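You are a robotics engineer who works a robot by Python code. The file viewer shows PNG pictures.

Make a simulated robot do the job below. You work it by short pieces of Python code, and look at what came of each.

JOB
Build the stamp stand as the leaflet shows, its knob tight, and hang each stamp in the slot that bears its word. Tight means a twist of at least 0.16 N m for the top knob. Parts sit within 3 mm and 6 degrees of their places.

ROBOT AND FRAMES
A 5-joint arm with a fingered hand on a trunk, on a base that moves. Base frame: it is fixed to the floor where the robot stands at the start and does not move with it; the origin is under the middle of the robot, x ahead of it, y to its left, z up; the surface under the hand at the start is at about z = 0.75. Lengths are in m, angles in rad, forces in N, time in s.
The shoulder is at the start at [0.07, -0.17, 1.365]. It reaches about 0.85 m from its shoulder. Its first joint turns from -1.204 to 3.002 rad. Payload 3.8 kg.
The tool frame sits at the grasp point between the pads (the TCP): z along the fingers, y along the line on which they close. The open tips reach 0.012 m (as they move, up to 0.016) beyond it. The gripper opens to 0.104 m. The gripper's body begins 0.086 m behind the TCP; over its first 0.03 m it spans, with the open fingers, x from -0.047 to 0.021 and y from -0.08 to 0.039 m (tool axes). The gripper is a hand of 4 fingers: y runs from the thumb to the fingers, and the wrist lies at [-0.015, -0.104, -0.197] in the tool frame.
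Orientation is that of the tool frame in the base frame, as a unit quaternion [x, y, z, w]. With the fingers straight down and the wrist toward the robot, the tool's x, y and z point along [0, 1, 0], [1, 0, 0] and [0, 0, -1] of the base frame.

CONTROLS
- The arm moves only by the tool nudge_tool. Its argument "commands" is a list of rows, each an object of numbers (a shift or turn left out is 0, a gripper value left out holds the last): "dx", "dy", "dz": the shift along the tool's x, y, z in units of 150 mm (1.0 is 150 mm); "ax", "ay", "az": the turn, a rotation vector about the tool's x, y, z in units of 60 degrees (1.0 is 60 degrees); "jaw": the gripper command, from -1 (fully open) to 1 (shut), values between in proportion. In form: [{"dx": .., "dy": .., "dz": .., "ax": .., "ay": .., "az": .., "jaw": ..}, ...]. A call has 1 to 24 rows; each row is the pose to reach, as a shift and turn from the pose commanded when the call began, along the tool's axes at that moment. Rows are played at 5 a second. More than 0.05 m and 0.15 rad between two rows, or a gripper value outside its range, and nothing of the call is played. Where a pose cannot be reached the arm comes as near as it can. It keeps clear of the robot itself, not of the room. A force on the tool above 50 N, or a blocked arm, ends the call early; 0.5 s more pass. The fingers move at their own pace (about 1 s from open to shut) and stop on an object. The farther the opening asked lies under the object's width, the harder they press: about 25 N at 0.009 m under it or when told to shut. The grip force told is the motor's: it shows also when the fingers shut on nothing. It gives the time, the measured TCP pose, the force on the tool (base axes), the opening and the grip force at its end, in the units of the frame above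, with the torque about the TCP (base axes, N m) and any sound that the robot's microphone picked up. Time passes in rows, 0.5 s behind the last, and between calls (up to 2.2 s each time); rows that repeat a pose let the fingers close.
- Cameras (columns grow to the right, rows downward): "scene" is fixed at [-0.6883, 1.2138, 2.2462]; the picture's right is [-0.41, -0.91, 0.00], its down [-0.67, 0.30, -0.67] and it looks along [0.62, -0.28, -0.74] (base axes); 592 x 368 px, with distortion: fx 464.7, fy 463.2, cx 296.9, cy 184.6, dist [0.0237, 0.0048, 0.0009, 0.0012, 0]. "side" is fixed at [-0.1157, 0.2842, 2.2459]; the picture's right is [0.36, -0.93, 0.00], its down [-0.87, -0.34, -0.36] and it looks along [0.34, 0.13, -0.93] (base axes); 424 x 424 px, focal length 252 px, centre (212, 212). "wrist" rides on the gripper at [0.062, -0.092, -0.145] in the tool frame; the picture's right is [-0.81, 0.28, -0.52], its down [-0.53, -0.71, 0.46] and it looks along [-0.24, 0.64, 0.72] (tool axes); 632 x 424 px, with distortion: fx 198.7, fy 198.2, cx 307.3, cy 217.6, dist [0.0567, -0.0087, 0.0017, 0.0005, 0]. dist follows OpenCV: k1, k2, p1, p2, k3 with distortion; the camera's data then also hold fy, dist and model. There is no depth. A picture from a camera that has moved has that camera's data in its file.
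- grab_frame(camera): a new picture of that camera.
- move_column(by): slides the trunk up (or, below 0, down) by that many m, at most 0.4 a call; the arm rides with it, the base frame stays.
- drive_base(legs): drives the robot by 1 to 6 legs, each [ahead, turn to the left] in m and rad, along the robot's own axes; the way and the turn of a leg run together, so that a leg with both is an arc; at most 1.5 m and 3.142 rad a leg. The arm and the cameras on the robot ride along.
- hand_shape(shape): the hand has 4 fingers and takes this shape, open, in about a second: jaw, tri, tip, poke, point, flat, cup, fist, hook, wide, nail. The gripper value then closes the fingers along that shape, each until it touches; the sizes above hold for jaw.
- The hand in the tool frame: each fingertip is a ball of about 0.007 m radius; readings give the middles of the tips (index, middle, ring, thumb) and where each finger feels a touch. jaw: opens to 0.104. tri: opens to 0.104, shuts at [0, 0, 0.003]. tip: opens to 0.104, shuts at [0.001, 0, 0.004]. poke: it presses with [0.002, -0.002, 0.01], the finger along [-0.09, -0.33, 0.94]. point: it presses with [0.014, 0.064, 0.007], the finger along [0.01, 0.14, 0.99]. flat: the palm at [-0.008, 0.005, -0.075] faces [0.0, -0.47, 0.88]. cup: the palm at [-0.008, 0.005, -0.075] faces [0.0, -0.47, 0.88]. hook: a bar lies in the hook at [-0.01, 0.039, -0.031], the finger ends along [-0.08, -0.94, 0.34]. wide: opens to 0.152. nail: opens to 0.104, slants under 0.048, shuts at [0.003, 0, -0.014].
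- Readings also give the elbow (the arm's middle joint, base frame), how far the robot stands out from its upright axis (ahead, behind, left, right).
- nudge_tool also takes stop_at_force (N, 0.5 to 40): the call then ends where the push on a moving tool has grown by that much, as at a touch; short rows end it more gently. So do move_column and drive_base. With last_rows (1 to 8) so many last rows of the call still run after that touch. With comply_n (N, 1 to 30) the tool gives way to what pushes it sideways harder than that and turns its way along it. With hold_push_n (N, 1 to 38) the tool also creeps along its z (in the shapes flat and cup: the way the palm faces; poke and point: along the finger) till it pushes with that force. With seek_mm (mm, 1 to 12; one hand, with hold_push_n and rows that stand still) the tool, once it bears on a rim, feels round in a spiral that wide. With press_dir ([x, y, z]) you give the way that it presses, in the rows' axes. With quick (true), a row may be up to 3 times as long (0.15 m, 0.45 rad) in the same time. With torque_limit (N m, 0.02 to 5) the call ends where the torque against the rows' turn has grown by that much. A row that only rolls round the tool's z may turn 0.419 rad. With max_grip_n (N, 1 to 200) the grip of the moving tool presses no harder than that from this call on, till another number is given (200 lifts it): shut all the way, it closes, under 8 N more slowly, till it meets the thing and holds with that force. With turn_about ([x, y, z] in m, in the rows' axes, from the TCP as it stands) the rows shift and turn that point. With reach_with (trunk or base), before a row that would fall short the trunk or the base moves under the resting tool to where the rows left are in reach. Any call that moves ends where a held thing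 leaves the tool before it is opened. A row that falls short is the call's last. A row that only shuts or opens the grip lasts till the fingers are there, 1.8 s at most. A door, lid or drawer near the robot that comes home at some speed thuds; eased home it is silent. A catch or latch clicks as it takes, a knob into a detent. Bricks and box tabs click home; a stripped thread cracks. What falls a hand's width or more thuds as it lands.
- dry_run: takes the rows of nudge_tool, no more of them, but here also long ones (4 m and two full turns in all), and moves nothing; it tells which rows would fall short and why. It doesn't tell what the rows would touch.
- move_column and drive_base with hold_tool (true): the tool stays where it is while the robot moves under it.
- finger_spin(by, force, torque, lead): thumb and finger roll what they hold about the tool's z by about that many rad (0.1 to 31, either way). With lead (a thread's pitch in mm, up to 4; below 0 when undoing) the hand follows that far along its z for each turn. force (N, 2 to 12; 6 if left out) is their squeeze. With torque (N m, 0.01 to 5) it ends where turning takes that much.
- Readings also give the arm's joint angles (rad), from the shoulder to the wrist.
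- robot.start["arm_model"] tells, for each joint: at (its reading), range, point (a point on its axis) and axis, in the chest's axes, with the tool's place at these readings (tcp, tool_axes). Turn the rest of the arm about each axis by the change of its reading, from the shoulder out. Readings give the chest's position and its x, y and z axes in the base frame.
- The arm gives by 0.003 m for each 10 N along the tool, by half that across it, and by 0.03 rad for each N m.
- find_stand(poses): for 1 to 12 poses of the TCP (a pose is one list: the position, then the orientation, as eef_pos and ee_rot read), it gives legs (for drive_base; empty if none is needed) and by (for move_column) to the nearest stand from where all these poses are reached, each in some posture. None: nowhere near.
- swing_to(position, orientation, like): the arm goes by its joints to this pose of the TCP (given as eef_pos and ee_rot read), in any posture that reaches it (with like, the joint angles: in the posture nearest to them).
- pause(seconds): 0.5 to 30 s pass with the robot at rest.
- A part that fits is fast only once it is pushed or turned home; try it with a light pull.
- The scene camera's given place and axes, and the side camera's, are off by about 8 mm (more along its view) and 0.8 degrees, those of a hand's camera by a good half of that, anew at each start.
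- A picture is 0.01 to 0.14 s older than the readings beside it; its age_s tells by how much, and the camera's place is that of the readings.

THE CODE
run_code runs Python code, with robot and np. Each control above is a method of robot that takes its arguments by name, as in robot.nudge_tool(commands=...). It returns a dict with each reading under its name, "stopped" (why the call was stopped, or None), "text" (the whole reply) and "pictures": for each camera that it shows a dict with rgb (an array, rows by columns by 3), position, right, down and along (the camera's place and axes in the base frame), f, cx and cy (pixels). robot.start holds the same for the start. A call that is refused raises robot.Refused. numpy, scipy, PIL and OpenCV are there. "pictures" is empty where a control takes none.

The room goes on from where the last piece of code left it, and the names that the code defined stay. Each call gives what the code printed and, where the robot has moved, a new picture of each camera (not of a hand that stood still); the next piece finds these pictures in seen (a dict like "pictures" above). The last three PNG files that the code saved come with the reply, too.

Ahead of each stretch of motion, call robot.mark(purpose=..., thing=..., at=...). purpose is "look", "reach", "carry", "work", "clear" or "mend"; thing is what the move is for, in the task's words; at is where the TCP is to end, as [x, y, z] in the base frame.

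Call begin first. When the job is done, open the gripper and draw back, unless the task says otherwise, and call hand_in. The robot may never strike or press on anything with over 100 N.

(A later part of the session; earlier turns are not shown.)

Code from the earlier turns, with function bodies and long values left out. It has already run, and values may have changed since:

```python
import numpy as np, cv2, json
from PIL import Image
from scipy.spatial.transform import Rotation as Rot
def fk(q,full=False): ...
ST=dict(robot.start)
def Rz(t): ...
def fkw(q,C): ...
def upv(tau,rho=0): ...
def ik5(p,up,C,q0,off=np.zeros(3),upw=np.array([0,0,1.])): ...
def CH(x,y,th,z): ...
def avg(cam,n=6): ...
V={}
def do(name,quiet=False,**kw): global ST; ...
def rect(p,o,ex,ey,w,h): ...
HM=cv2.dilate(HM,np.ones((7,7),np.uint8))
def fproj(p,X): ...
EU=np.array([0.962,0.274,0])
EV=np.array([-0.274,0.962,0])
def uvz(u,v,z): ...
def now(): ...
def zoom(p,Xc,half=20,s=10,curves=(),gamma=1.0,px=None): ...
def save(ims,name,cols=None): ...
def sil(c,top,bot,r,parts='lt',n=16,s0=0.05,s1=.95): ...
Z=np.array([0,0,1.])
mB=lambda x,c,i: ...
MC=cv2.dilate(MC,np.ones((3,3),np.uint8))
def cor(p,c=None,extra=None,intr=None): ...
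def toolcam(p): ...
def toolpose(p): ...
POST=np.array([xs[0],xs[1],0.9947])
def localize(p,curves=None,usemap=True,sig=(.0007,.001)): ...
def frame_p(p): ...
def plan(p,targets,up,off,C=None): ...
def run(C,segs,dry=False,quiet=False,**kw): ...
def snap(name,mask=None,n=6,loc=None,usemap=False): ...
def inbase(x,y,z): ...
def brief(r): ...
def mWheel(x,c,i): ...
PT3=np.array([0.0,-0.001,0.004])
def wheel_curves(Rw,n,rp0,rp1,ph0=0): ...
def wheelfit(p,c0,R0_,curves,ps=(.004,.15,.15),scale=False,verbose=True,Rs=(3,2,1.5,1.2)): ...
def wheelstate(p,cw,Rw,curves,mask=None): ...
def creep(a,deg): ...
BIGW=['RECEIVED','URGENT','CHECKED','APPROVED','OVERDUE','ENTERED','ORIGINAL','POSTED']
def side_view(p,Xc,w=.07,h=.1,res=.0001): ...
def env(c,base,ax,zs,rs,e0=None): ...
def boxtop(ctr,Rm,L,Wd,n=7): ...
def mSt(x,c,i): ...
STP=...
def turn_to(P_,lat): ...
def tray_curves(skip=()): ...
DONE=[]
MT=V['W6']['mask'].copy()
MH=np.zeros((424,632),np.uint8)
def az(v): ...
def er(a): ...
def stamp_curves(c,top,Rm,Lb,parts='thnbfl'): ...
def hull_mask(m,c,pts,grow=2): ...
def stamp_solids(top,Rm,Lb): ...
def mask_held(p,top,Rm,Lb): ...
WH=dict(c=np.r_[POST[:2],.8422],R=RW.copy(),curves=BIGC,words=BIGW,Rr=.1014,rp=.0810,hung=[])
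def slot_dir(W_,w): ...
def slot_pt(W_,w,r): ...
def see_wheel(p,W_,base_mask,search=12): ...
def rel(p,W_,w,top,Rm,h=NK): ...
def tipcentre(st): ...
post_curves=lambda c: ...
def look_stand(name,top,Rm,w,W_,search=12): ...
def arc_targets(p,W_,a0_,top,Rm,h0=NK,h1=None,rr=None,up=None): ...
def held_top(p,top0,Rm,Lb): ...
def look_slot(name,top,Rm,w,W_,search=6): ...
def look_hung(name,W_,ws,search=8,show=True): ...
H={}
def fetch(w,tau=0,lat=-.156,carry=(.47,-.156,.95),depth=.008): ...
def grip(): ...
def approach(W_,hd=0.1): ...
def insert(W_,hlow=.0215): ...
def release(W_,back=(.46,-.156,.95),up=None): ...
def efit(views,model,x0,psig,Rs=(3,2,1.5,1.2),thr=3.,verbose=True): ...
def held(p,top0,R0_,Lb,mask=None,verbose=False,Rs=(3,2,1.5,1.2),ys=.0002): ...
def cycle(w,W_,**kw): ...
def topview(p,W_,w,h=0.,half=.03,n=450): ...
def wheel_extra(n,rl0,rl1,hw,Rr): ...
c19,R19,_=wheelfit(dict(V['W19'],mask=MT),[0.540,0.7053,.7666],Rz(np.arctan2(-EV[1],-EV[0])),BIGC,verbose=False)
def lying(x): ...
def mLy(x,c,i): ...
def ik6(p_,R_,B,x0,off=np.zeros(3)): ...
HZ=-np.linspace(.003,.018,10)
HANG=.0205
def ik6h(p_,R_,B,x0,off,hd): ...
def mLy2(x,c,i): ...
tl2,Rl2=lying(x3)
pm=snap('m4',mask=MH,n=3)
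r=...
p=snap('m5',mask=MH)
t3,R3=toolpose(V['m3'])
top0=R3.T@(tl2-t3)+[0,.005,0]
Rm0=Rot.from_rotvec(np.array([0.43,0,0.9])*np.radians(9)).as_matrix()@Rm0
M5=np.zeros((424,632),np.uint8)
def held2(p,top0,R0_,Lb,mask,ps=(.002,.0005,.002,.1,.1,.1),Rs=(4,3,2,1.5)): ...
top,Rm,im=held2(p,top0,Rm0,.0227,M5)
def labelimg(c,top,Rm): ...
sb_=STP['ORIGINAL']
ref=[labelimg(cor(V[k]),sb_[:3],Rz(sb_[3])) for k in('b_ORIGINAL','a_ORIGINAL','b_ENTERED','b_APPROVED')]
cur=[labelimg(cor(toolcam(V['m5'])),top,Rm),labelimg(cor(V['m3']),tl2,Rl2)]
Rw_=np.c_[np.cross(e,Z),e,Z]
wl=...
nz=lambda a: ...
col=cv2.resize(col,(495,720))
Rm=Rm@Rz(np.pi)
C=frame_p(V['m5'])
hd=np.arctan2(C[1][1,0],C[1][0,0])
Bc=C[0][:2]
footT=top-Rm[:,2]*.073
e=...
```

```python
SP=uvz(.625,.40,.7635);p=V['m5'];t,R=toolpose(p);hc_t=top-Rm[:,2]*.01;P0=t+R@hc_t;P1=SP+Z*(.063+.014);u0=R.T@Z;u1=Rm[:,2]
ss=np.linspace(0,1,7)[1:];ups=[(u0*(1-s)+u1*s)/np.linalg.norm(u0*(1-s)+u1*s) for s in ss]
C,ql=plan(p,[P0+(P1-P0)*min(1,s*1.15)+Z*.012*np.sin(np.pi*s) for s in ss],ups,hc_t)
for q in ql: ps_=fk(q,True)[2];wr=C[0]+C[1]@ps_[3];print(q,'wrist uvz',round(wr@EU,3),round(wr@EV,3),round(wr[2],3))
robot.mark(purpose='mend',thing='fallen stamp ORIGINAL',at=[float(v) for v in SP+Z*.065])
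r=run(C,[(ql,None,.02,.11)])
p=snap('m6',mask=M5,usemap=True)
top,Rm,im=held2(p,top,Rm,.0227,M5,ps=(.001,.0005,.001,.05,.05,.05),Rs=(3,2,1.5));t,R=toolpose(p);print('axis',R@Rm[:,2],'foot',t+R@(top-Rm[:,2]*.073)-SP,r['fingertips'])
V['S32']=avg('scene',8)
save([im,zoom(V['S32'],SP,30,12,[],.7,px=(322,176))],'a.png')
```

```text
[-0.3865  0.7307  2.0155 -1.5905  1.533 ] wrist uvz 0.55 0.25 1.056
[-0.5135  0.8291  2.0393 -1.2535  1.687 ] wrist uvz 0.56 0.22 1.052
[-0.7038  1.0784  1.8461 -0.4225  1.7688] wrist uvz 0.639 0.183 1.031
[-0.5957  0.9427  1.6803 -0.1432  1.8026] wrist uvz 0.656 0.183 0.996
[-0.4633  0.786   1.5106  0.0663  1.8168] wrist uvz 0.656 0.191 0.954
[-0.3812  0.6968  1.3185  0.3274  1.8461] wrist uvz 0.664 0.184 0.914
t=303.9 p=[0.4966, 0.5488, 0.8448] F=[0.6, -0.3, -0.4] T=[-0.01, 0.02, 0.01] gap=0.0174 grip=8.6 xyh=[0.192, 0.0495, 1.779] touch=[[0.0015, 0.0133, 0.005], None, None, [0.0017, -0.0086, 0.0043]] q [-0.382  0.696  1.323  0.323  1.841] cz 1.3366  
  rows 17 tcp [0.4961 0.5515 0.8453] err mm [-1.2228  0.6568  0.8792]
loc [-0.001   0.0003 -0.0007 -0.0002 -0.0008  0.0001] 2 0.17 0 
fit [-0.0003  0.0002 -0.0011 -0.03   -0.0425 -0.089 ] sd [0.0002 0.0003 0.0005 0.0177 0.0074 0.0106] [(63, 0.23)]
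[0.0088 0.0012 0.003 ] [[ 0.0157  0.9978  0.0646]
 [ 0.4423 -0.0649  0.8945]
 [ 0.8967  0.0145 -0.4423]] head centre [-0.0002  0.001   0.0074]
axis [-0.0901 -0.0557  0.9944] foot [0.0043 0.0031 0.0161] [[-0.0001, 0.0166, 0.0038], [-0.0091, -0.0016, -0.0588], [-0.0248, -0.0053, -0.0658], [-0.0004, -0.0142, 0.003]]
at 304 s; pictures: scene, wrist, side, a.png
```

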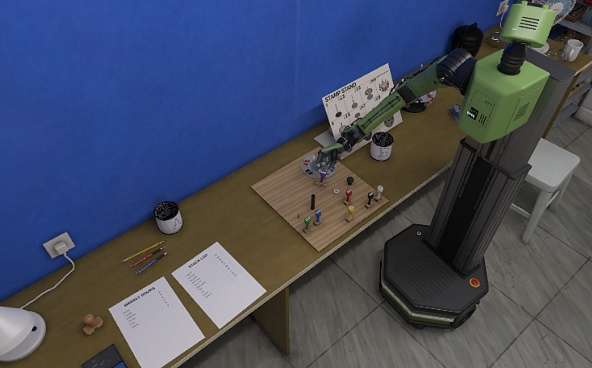

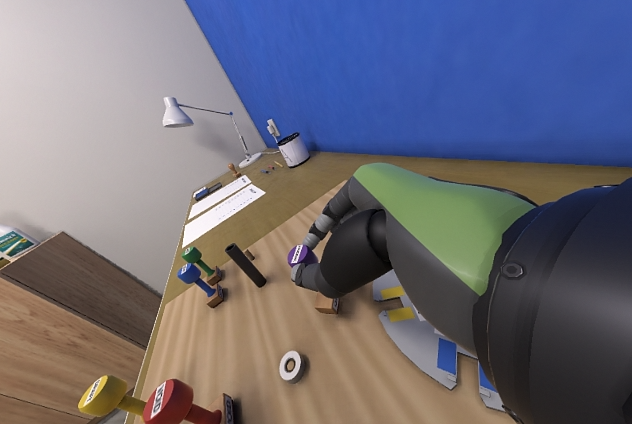

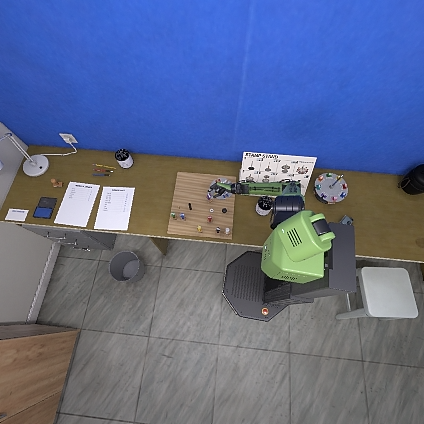

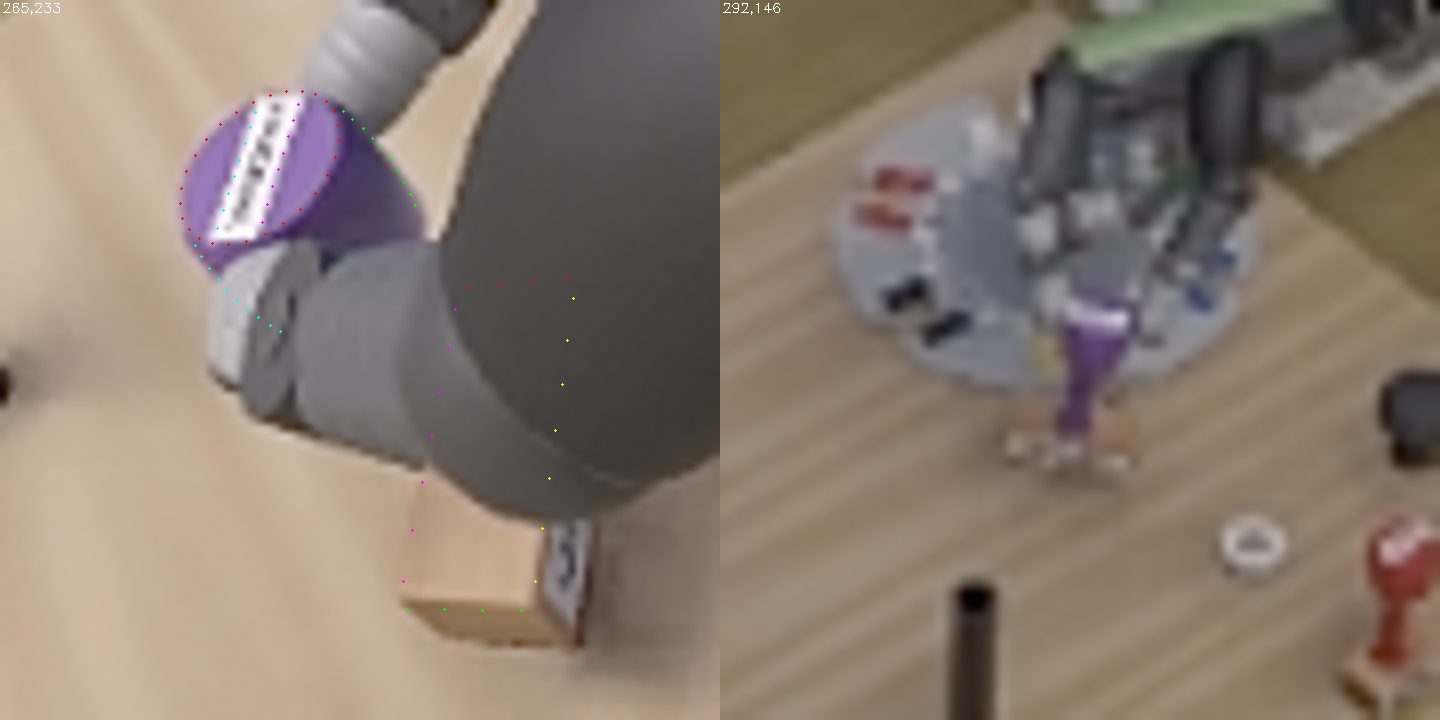

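```python
footT=top-Rm[:,2]*.073;f0=t+R@footT
C,ql=plan(p,[np.r_[f0[:2]-[.002,.001],.7725],np.r_[f0[:2]-[.002,.001],.7595]],Rm[:,2],footT)
r=run(C,[(ql[:1],None,.005,.04),(ql[1:],None,.0025)],stop_at_force=1.5)
p=snap('m7',mask=M5)
top,Rm,im=held2(p,top,Rm,.0227,M5,ps=(.001,.0005,.001,.05,.05,.05),Rs=(3,2,1.5));t,R=toolpose(p);print('axis',R@Rm[:,2],'foot',t+R@(top-Rm[:,2]*.073))
V['S33']=avg('scene',8)
save([cv2.resize(a,(480,480),interpolation=cv2.INTER_AREA) for a in(im,zoom(V['S33'],SP,30,12,[],.7,px=(322,176)))],'a.png')
```

```text
t=306.3 p=[0.5011, 0.551, 0.8299] F=[0.4, -0.8, 0.8] T=[0.0, -0.03, -0.01] gap=0.0178 grip=8.4 xyh=[0.192, 0.0495, 1.779] touch=[[0.0006, 0.013, 0.0048], None, None, [0.0008, -0.0087, 0.0037]] q [-0.354  0.66   1.278  0.297  1.93 ] cz 1.3365 STOP: stopped in row 9: the force on the tool changed by as much as was asked; the commanded pose now lies on the row's line, as far along as the tool got {'stopped in row 9': "the force on the tool changed by as much as was asked; the commanded pose now lies on the row's line, as far along as the tool got"}
  rows 10 tcp [0.5005 0.553  0.8302] err mm [ 2.0069 -0.2412  4.2499]
fit [ 0.0002  0.0001 -0.0001 -0.0425 -0.01    0.0095] sd [0.0002 0.0003 0.0005 0.0174 0.0067 0.0078] [(63, 0.21)]
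[0.0091 0.0012 0.003 ] [[ 0.0058  0.9997  0.0223]
 [ 0.4337 -0.0226  0.9008]
 [ 0.9011  0.0044 -0.4337]] head centre [0.0001 0.0012 0.0073]
axis [-0.0127 -0.003   0.9999] foot [0.4968 0.5582 0.764 ]
at 306 s; pictures: scene, wrist, side, a.png
```

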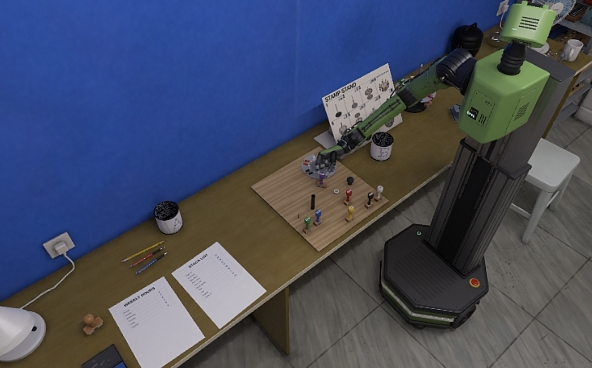

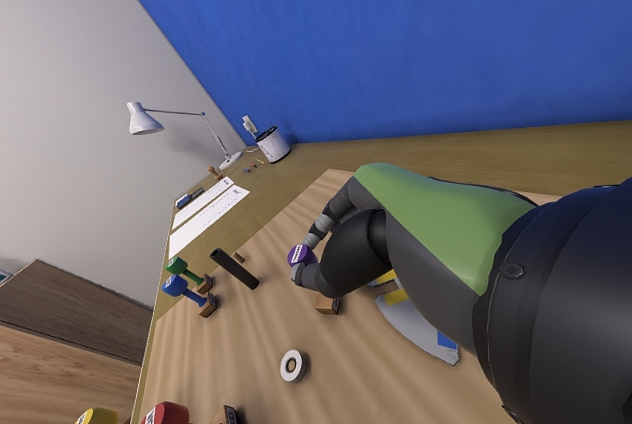

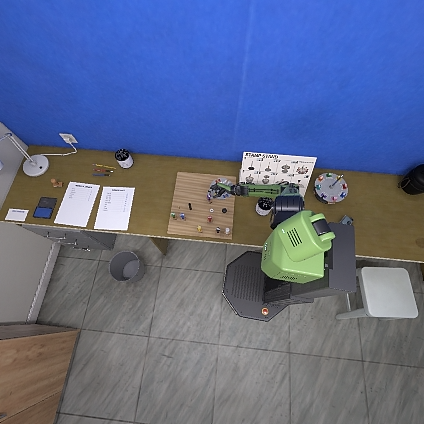

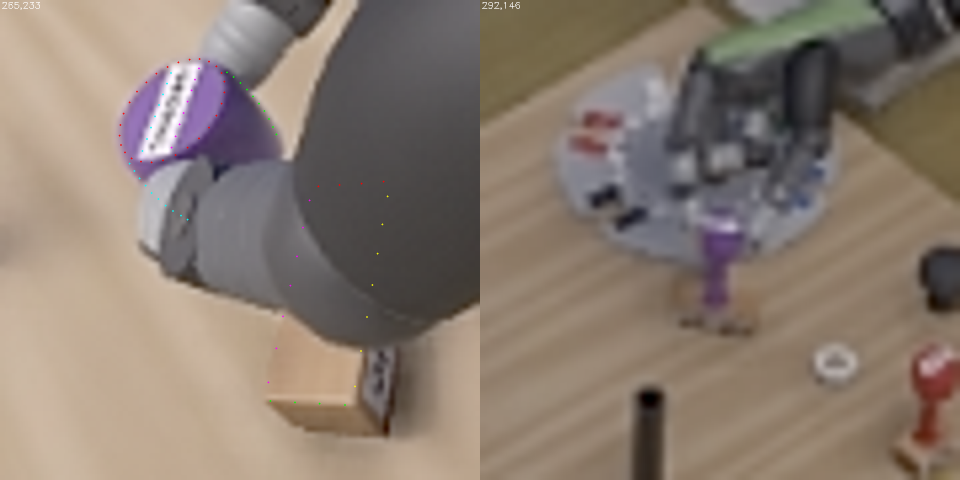

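```python
s=np.r_[(t+R@top)[:2],.8376];yaw_=np.arctan2(*(R@Rm[:,0])[1::-1]);STP['ORIGINAL']=np.r_[s,yaw_,.0227]
Pw=t+R@PT3;u0=R.T@Z;u1=upv(0)
C,ql=plan(p,[Pw+Z*.03]+[Pw+(s+Z*.035-Pw)*k+Z*.03*(1-k) for k in(.33,.66,1.)],[u0]+[(u0*(1-k)+u1*k)/np.linalg.norm(u0*(1-k)+u1*k) for k in(.33,.66,1.)],PT3);print(ql)
r=run(C,[('wait',2,.042),(ql[:1],.042,.015),(ql[1:],.042,.03,.115)])
r=do('hand_shape',shape='tri')
p=snap('m8',mask=HM,usemap=True);t,R=toolpose(p);w='ORIGINAL'
x_=efit([p],lambda x,c,i:stamp_curves(c,np.r_[x[:2],s[2]],Rz(x[2]),.0227),[s[0],s[1],yaw_],[.003,.003,.08],Rs=(4,3,2,1.5))
STP[w]=np.r_[x_[:2],s[2],x_[2],.0227];s=STP[w][:3];print('front - y_t',(az(Rz(x_[2])[:,1])-az(R[:,1]))%360,(t+R@PT3-s)*1000)
save([zoom(p,s,40,8,stamp_curves(cor(p),s,Rz(x_[2]),.0227),.8),cv2.resize(rect(cor(p),s-Rz(x_[2])[:,1]*.014+Rz(x_[2])[:,0]*.014,-Rz(x_[2])[:,0]*.028,Rz(x_[2])[:,1]*.028,160,160),(640,640))],'a.png')
```

```text
[array([-0.4098,  0.7476,  1.3796,  0.271 ,  1.9971]), array([-0.471 ,  0.8261,  1.7184, -0.3562,  1.9236]), array([-0.2391,  0.6499,  1.8981, -1.1967,  1.6297]), array([-0.0626,  0.5702,  1.8497, -1.4504,  1.1071])]
t=311.0 p=[0.4969, 0.5567, 0.8767] F=[0.9, 0.2, -0.1] T=[0.02, -0.02, 0.01] gap=0.0425 grip=0.1 xyh=[0.192, 0.0495, 1.779] q [-0.059  0.567  1.85  -1.459  1.105] cz 1.3366  
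  rows 17 tcp [0.4961 0.558  0.8785] err mm [-0.5211 -0.6631  1.9396]
t=311.9 p=[0.4968, 0.5564, 0.8764] F=[-0.1, 0.4, 1.1] T=[0.02, 0.02, 0.06] gap=0.1026 grip=0.1 xyh=[0.192, 0.0495, 1.779] q [-0.061  0.567  1.85  -1.457  1.107] cz 1.3366  
loc [ 0.001   0.0002 -0.0003 -0.0003  0.0007 -0.0003] 2 0.12 0 
fit [0.4959 0.5597 0.9642] sd [0.0001 0.0001 0.0125] [(99, 0.34)]
front - y_t 99.12307507640756 [ 0.1074 -3.4805 37.3653]
at 312 s; pictures: scene, wrist, side, a.png
```

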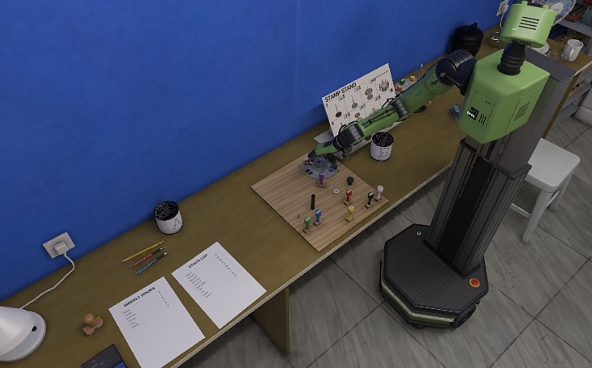

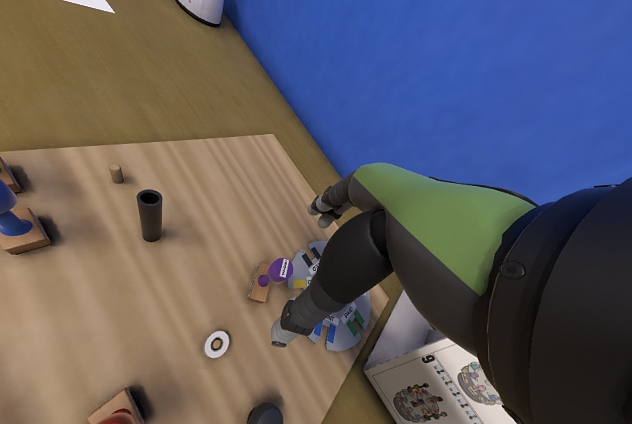

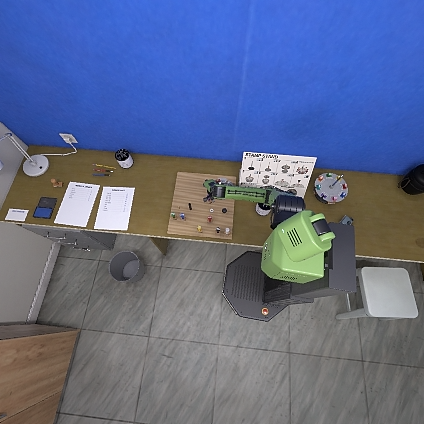

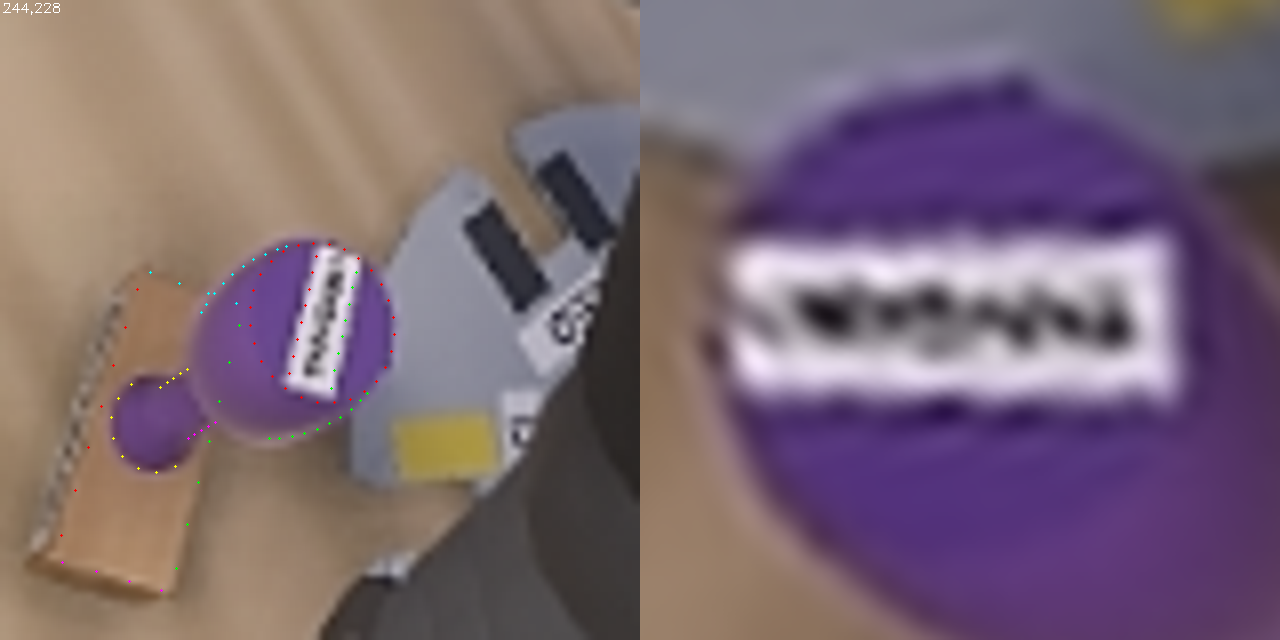

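```python
_do=do
class Halt(Exception): pass
def do(name,quiet=False,**kw):
    r=_do(name,quiet,**kw)
    if r.get('heard'): print('HEARD',r['heard'])
    if r['stopped'] and 'stop_at_force' not in kw and 'torque_limit' not in kw and 'seek_mm' not in kw or (r['stopped'] and 'left the tool' in r['stopped']):
        brief(r);raise Halt(r['stopped'])
    return r
def fit_standing(p,s,yaw_,Lb,ps=(.002,.002,.002,.05)):
    x_=efit([p],lambda x,c,i:stamp_curves(c,x[:3],Rz(x[3]),Lb),[*s,yaw_],ps,Rs=(2.5,2,1.5));return x_[:3],x_[3]
s,yaw_=fit_standing(p,s,STP[w][3],.0227)
C,ql=plan(p,[s+Z*.02,s-Z*.0105],upv(0),PT3)
r=run(C,[(ql[:1],.036,.007),(ql[1:],.036,.012)])
p=snap('m9',mask=MT);t,R=toolpose(p);s,yaw_=fit_standing(p,s,yaw_,.0227)
d=t+R@PT3-(s-Z*.0105);print('pinch-head',d*1000)
save([zoom(p,s,40,6,stamp_curves(cor(p),s,Rz(yaw_),.0227),.8)],'a.png')
```

```text
fit [0.495  0.5596 0.8394 0.9637] sd [0.0004 0.0001 0.0007 0.0111] [(99, 0.28)]
t=313.5 p=[0.4954, 0.5612, 0.8302] F=[0.0, -0.1, -0.2] T=[0.03, 0.04, -0.03] gap=0.0347 grip=0.1 xyh=[0.192, 0.0495, 1.779] q [-0.091  0.532  1.717 -1.222  0.998] cz 1.3366  
  rows 6 tcp [0.4964 0.5619 0.8307] err mm [ 0.741   1.5047 -2.2767]
fit [0.4944 0.5602 0.8383 0.9612] sd [0.0003 0.0001 0.0005 0.0157] [(64, 0.21)]
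pinch-head [ 1.3777  0.9449 -1.1607]
at 314 s; pictures: scene, wrist, side, a.png
```

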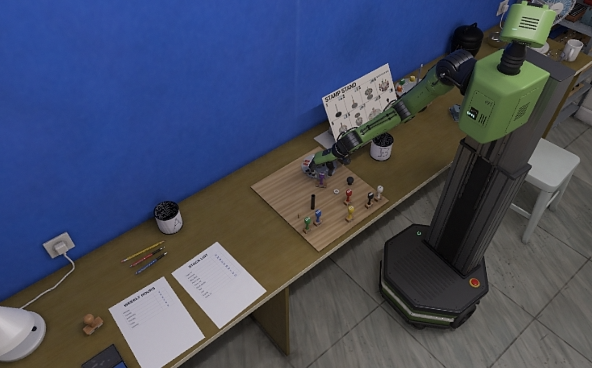

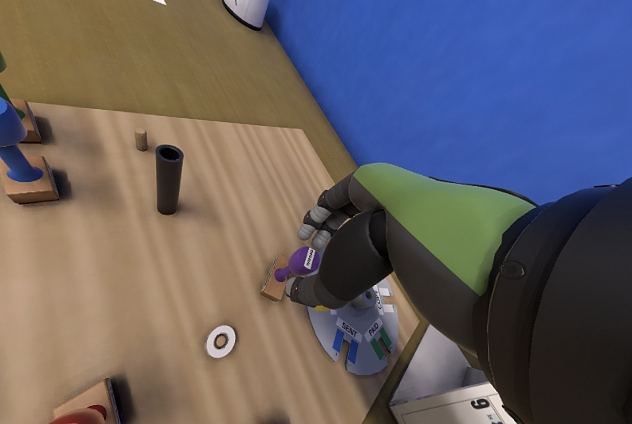

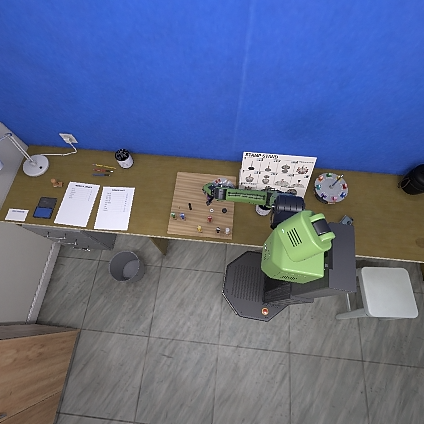

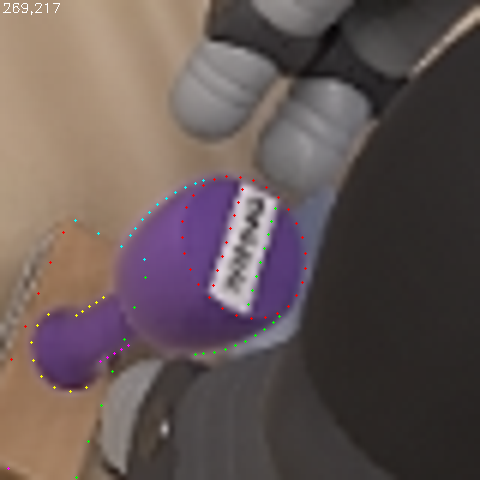

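```python
HR=.0120-.0014*((-HZ-.010)/.010)**2
GRIP=12
C,ql=plan(p,[s-Z*.0098],upv(0),PT3)
r=run(C,[(ql,.032,.01),('wait',2,'shut')],max_grip_n=GRIP)
T=r.get('touch',[None]*4);assert T[0] and T[1] and T[3]
robot.mark(purpose='carry',thing='stamp '+w,at=[0.80,-0.05,0.865])
pp=snap('c2_'+w,mask=MH,n=2);t,R=toolpose(pp)
r=do('move_column',by=1.387-r['chest position'][2],quiet=True)
pq=snap('c3_'+w,mask=MH,n=2);t2,R2=toolpose(pq)
C,ql=plan(pq,[t2+R2@PT3+[-.03,-.01,.05],inbase(.47,-.156,.95)],R2.T@Z,PT3)
r=run(C,[(ql,None,.035)])
p2=snap('d_'+w,mask=MH)
top,Rm,im=held(p2,R.T@(s-t),R.T@Rz(yaw_),.0227);H.update(w=w,top=top,Rm=Rm)
rl=approach(WH);print(ST.get('touch'),ST['finger_force'])
```

```text
t=315.2 p=[0.4952, 0.5598, 0.8306] F=[0.8, -0.1, -0.6] Fm=[-0.18, 0.14, 0.3] T=[0.01, -0.01, 0.04] gap=0.016 grip=9.4 xyh=[0.192, 0.0495, 1.779] touch=[[0.0049, 0.0105, 0.0024], [-0.0067, 0.0127, 0.004], None, [-0.0017, -0.0105, 0.0029]] q [-0.094  0.534  1.73  -1.232  1.002] cz 1.3365  
  rows 3 tcp [0.4951 0.5607 0.8336] err mm [ 0.1494 -0.3274  1.067 ]
t=318.9 p=[0.2463, 0.5396, 0.9543] F=[-0.3, 0.3, -0.3] T=[0.01, -0.05, 0.0] gap=0.0158 grip=11.9 xyh=[0.192, 0.0495, 1.779] touch=[[0.0042, 0.0092, 0.0027], [-0.0072, 0.0116, 0.0036], None, [-0.001, -0.0098, 0.0029]] q [ 0.002  0.002  2.047 -1.403  0.007] cz 1.3861  
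  rows 10 tcp [0.2464 0.5412 0.9545] err mm [ 0.0284 -0.678   0.4885]
held [-0.0021  0.0012 -0.0044] axis [-0.024   0.0264] long [-0.0176  0.9995] tips [0.0003 0.0011 0.003 ]
held [-0.0026  0.0008 -0.0041] axis [-0.0244  0.0012] long [-0.0126  0.9999] tips [0.     0.0009 0.0032]
loc [ 0.0005  0.0005 -0.0011  0.0004 -0.0014 -0.    ] 59 0.03 0 
wheel [ -0.8818   0.9184 843.156 ] tilt [-0.0083  0.0071] turned 0 0 {'RECEIVED': np.float64(247.6)}
  slot az 157.6 neck r 167.6 side -2.6 top over disc 117.5 front az 94.5 lean 2.1
held [-0.0026  0.0007 -0.0042] axis [-0.0247 -0.0002] long [-0.0074  1.    ] tips [0.     0.0009 0.0032]
loc [ 0.0006  0.0005  0.0004 -0.0002 -0.0004  0.0004] 34 0.03 13 0.13
wheel [ -0.6323   0.9301 842.5999] tilt [-0.0167  0.0129] turned 0 0 {'RECEIVED': np.float64(247.0)}
  slot az 157.0 neck r 113.4 side 1.1 top over disc 34.1 front az 93.1 lean 1.3
[[0.005, 0.0094, 0.0032], [-0.0083, 0.0128, 0.0036], None, [-0.0009, -0.0102, 0.0032]] 12.1
at 325 s; pictures: scene, wrist, side, b.png
```

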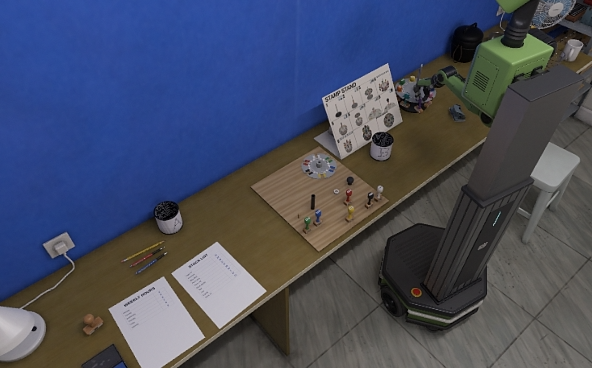

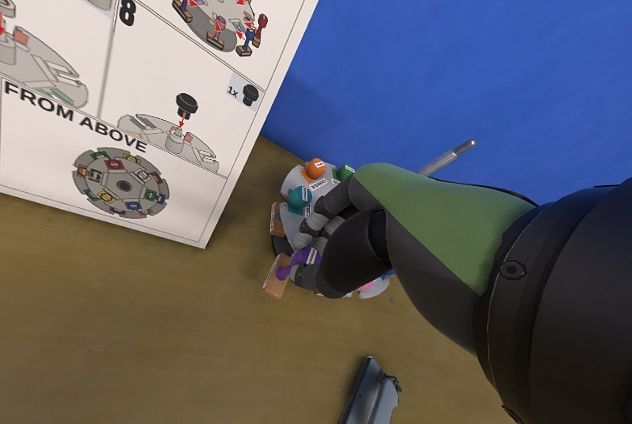

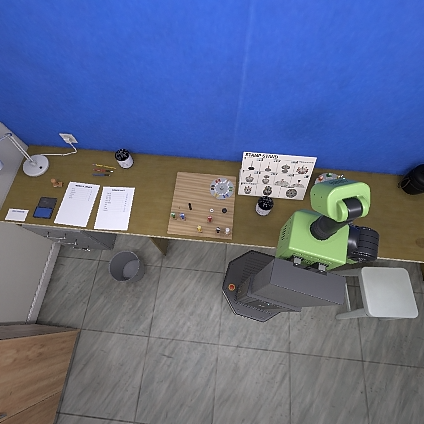

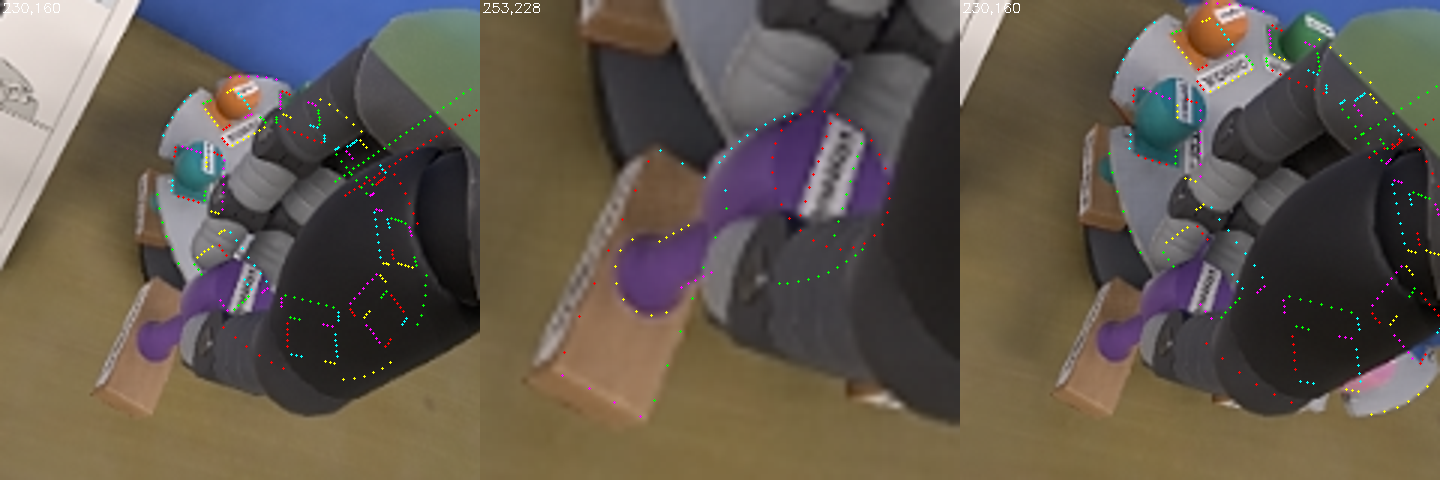

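```python
WH['R']=Rz(np.radians(247.9));WH['c']=np.r_[POST[:2]+[-.0006,.0009],.8428]
rel(H['p'],WH,w,H['top'],H['Rm'])
insert(WH,hlow=.0215)
```

```text
slot az 157.9 neck r 113.5 side -0.8 top over disc 31.6 front az 93.1 lean 0.1
F [-0.3, 0.3, -0.1] 
  top shift [ 0.5782  0.0166 -0.3036] yaw -1.5 tips [0.0005 0.0008 0.003 ]
loc [ 0.0004  0.0012 -0.      0.0004 -0.0009 -0.0017] 19 0.04 11 0.16
wheel [ -0.3519   0.8272 843.2374] tilt [ 0.0047 -0.0035] turned 0 0 {'RECEIVED': np.float64(188.4)}
  slot az 98.4 neck r 82.0 side -0.3 top over disc 21.4 front az 97.6 lean 0.2
at 330 s; pictures: scene, wrist, side, c.png
```

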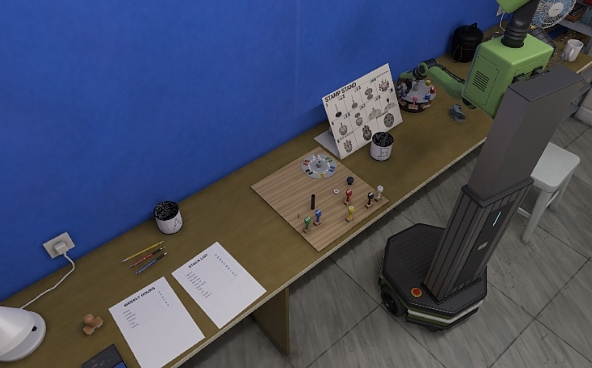

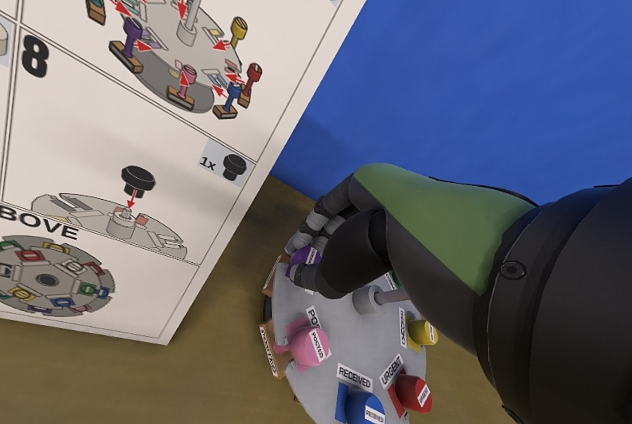

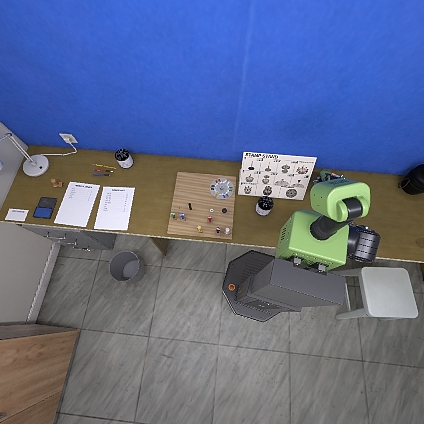

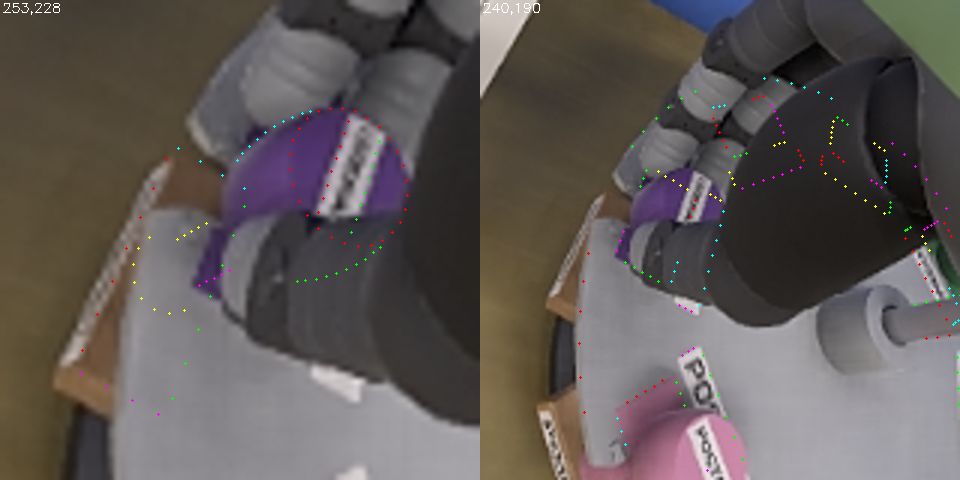

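```python
def measure_hung(p,W_,ws,hang=None):
    c=cor(p);cs=[];hang=HANG if hang is None else hang
    for w in ws:
        e=slot_dir(W_,w);n=W_['R'][:,2];tv=np.cross(n,e);u,v=fproj(c,slot_pt(W_,w,W_['rp'])+Z*hang)[0]
        if not(5<u<627 and 5<v<419) or p['mask'][int(v),int(u)]: continue
        facing=(c['position']-slot_pt(W_,w,W_['Rr']))@e>0.0
        def geo(x):
            R0_=np.c_[np.cross(e,n),e,n];Rm=Rot.from_rotvec(e*x[3]+tv*x[4]+n*x[5]).as_matrix()@R0_
            return W_['c']+e*x[0]+tv*x[1]+Rm[:,2]*x[2],Rm
        def m(x,c,i):
            top,Rm=geo(x);out=stamp_curves(c,top,Rm,STP[w][4],'thl');s=np.linspace(-.85,.85,9)[:,None]
            return out+([top-Rm[:,2]*.0594+Rm[:,1]*.0092+Rm[:,0]*STP[w][4]*s] if facing else [])
        x=efit([p],m,[W_['rp']+.0003,0,hang,0,0,0],[.003,.0008,.0002,.02,.02,.08],Rs=(2.5,1.5,1.2),verbose=False,thr=4)
        print(f'  {w}: r {x[0]*1000:.1f} side {x[1]*1000:.1f} hang {x[2]*1000:.1f} lean {np.degrees(x[3]):.1f} {np.degrees(x[4]):.1f} yaw {np.degrees(x[5]):.1f}');cs+=m(x,c,0)
    return cs
p=H['p'];t,R=toolpose(p);Pw=t+R@PT3;back=inbase(.47,-.175,.95)
C,ql=plan(p,[Pw+Z*.03,Pw+[-.06,0,.06],back],[R.T@Z,upv(12),upv(33)],PT3)
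robot.mark(purpose='clear',thing='stamp '+w,at=[float(v) for v in back])
r=run(C,[('wait',2,.036),(ql[:1],.036,.015),(ql[1:],.036,.03)],quiet=True)
DONE.append(w);WH['hung'].append(w)
p=snap('j_'+w,mask=MT,n=8);localize(p,post_curves,usemap=True,sig=(.001,.0015));cu=see_wheel(p,WH,p['mask'],0);cs=measure_hung(p,WH,BIGW)
im1=zoom(p,WH['c'],70,6,cs,.8)
print('earlier clear view');p0=V['f_ORIGINAL'];p0['mask']=MC;W2=dict(WH,R=Rz(np.radians(248.1)),hung=WH['hung'][:-1]);cu=see_wheel(p0,W2,MC,1);cs=measure_hung(p0,W2,W2['hung'])
save([im1,zoom(p0,W2['c'],105,4,cs,.8,px=(222,185))],'a.png')
```

```text
loc [-0.0006  0.0001 -0.0005 -0.0003 -0.0007  0.0003] 56 0.02 50 0.18
wheel [ -0.3803   0.5019 843.2594] tilt [-0.0038  0.0042] turned 0 0 {'RECEIVED': np.float64(188.3)}
  APPROVED: r 81.8 side -0.4 hang 20.5 lean -0.1 0.4 yaw 1.1
  OVERDUE: r 82.0 side -1.0 hang 20.5 lean 0.9 0.1 yaw 0.9
  ENTERED: r 81.9 side 0.5 hang 20.5 lean 0.4 -0.6 yaw 1.4
  ORIGINAL: r 81.5 side 0.7 hang 20.5 lean 0.5 0.7 yaw -1.9
  POSTED: r 82.0 side 1.3 hang 20.5 lean -0.2 -0.4 yaw 0.7
earlier clear view
wheel [ -0.6303   0.95   842.4709] tilt [-0.013   0.0128] turned 0 0 {'RECEIVED': np.float64(246.9)}
  APPROVED: r 80.8 side 0.1 hang 20.5 lean 0.4 0.2 yaw 1.7
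  OVERDUE: r 82.3 side -1.1 hang 20.6 lean 1.2 -0.7 yaw -0.6
  ENTERED: r 80.8 side 0.4 hang 20.5 lean 0.3 -2.4 yaw 5.0
at 334 s; pictures: scene, wrist, side, a.png
```

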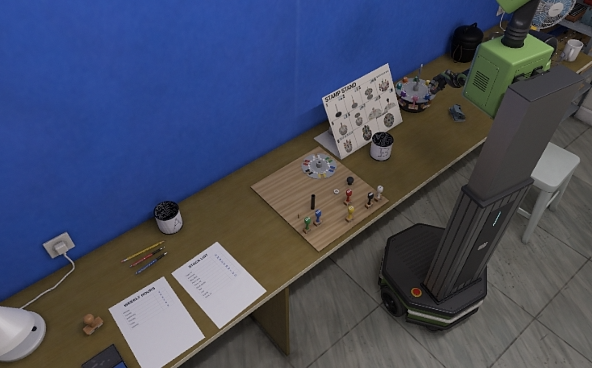

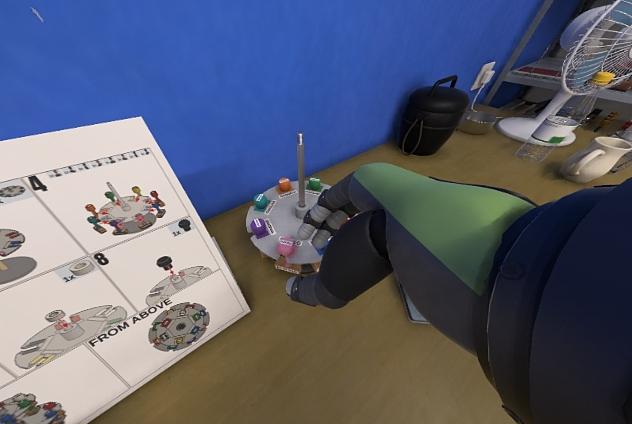

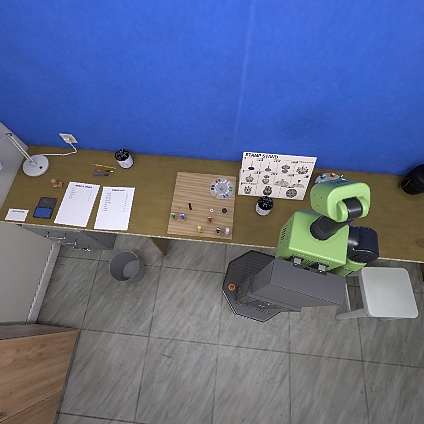

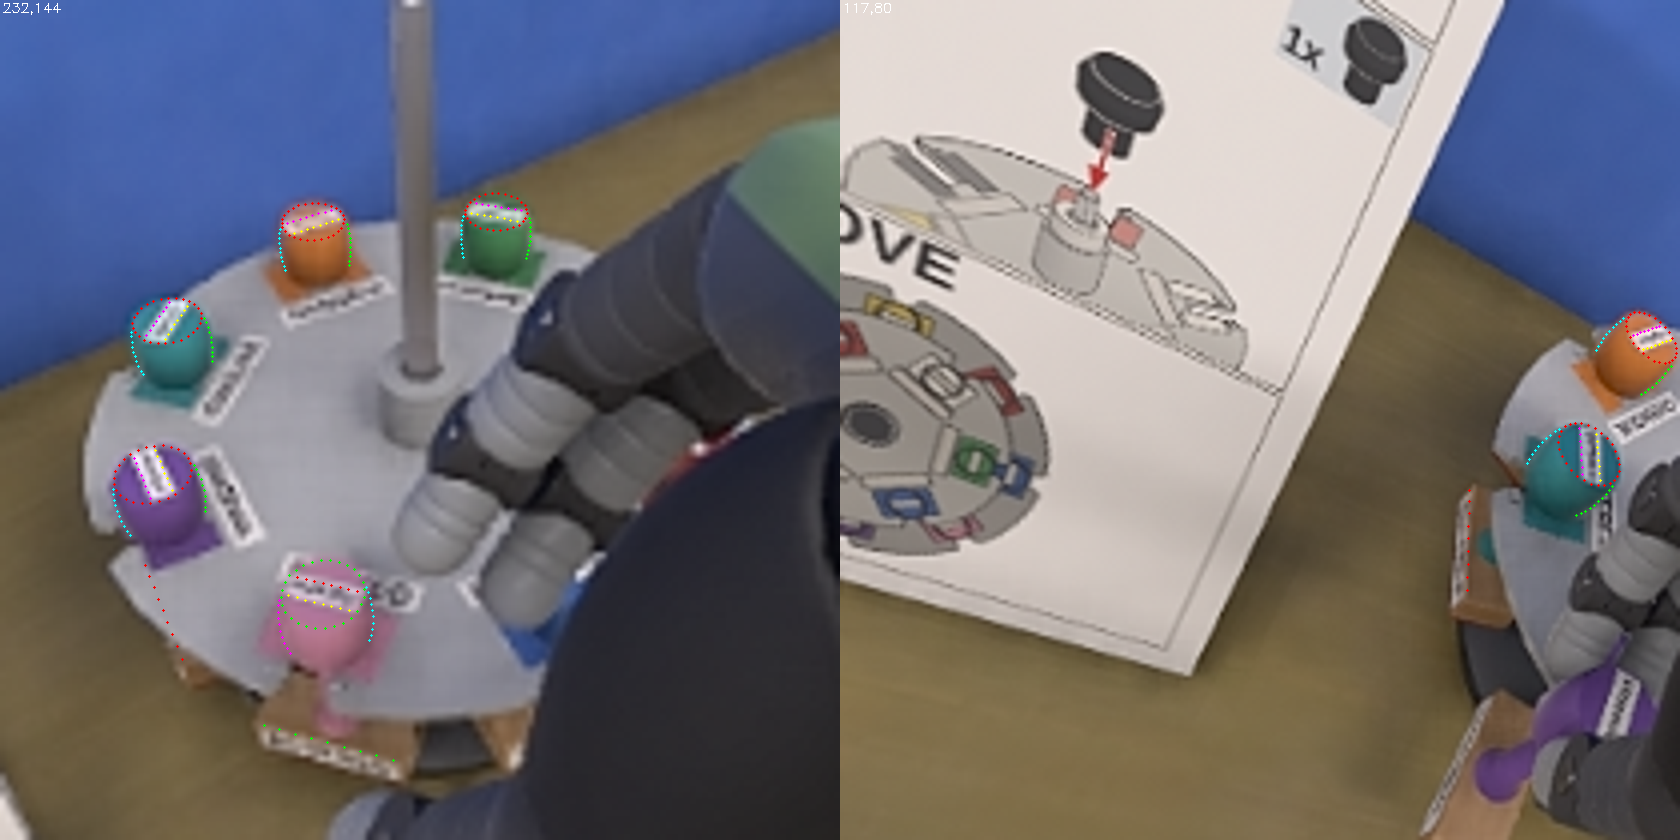

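```python
xb=efit([V[k] for k in('W3','W4','W6','W7','W17')],mB,[0.3957,0.6454,.8435,.008,.764],[.002]*3+[.0005,.002])
BLACK=xb[:3].copy();LB=xb[2]-xb[4];print(LB)
robot.mark(purpose='reach',thing='black sleeve',at=[float(v) for v in BLACK-Z*.017])
r=turn_to(BLACK,-.168)
r=do('hand_shape',shape='tip',quiet=True)
p=snap('k1',mask=HM);localize(p,lambda c:tray_curves()(c)+mB(xb,c,0),usemap=True,sig=(.0012,.0015))
PT2=np.array([0.001,-0.001,0.004])
C,ql=plan(p,[BLACK+Z*.03,BLACK-Z*.019],upv(33),PT2)
r=run(C,[(ql[:1],.04,.03),(ql[1:],.04,.013)])
M7=np.zeros((424,632),np.uint8);cv2.fillPoly(M7,[np.array([(303,236),(320,203),(352,170),(632,170),(632,424),(400,424),(392,275),(345,306),(332,313),(290,307),(282,295),(288,277),(317,275),(322,246),(312,243)])],1)
p=snap('k2',mask=M7);localize(p,lambda c:tray_curves()(c),usemap=True,sig=(.0012,.0015));t,R=toolpose(p)
x_=efit([p],lambda x,c,i:sil(c,x[:3],np.r_[x[:2],xb[4]],x[3],'Tl',n=20,s1=.6),xb[:4],[.002,.002,.0005,.0001],Rs=(2.5,1.5,1.2))
d=t+R@PT2-(x_[:3]-Z*.019);print('pinch-axis',d*1000,'tool',R.T@d*1000,r['fingertips'])
save([zoom(p,BLACK,32,10,sil(cor(p),x_[:3],np.r_[x_[:2],xb[4]],x_[3],'Tl'),.6,px=(303,258))],'a.png')
```

```text
fit [0.3979 0.6467 0.843  0.0078 0.763 ] sd [0.     0.     0.0002 0.     0.0002] [(58, 0.08), (64, 0.1), (64, 0.16), (64, 0.13), (64, 0.08)]
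0.07998006771199628
t=338.0 p=[0.3919, 0.5073, 0.9528] F=[-0.2, 0.3, 0.2] T=[0.04, -0.02, -0.04] gap=0.0349 grip=0.0 xyh=[0.1926, 0.0496, 1.519] q [-0.201  0.131  2.087 -1.049  0.991] cz 1.3869  
loc [ 0.0012 -0.0009  0.0007 -0.0003  0.001   0.0005] 6 0.09 227 0.21
t=341.4 p=[0.3987, 0.6453, 0.8286] F=[0.2, 0.4, 0.1] T=[0.02, 0.02, 0.03] gap=0.0396 grip=0.1 xyh=[0.1926, 0.0496, 1.517] q [ 0.232  0.065  1.157 -0.553  0.911] cz 1.3869  
  rows 10 tcp [0.3997 0.6455 0.8272] err mm [-1.14    0.188   0.4465]
loc [-0.0001 -0.001  -0.0004 -0.0001 -0.0002 -0.0001] 12 0.08 95 0.29
fit [0.3986 0.6468 0.8431 0.0078] sd [0.0001 0.0003 0.0005 0.    ] [(71, 0.14)]
pinch-axis [-1.75    0.551   1.3178] tool [ 2.1067 -0.7906 -0.1978] [[0.0002, 0.0267, 0.0036], [-0.0087, -0.0035, -0.0467], [-0.025, -0.0072, -0.0553], [0.0002, -0.0282, 0.0023]]
at 341 s; pictures: scene, wrist, side, a.png
```

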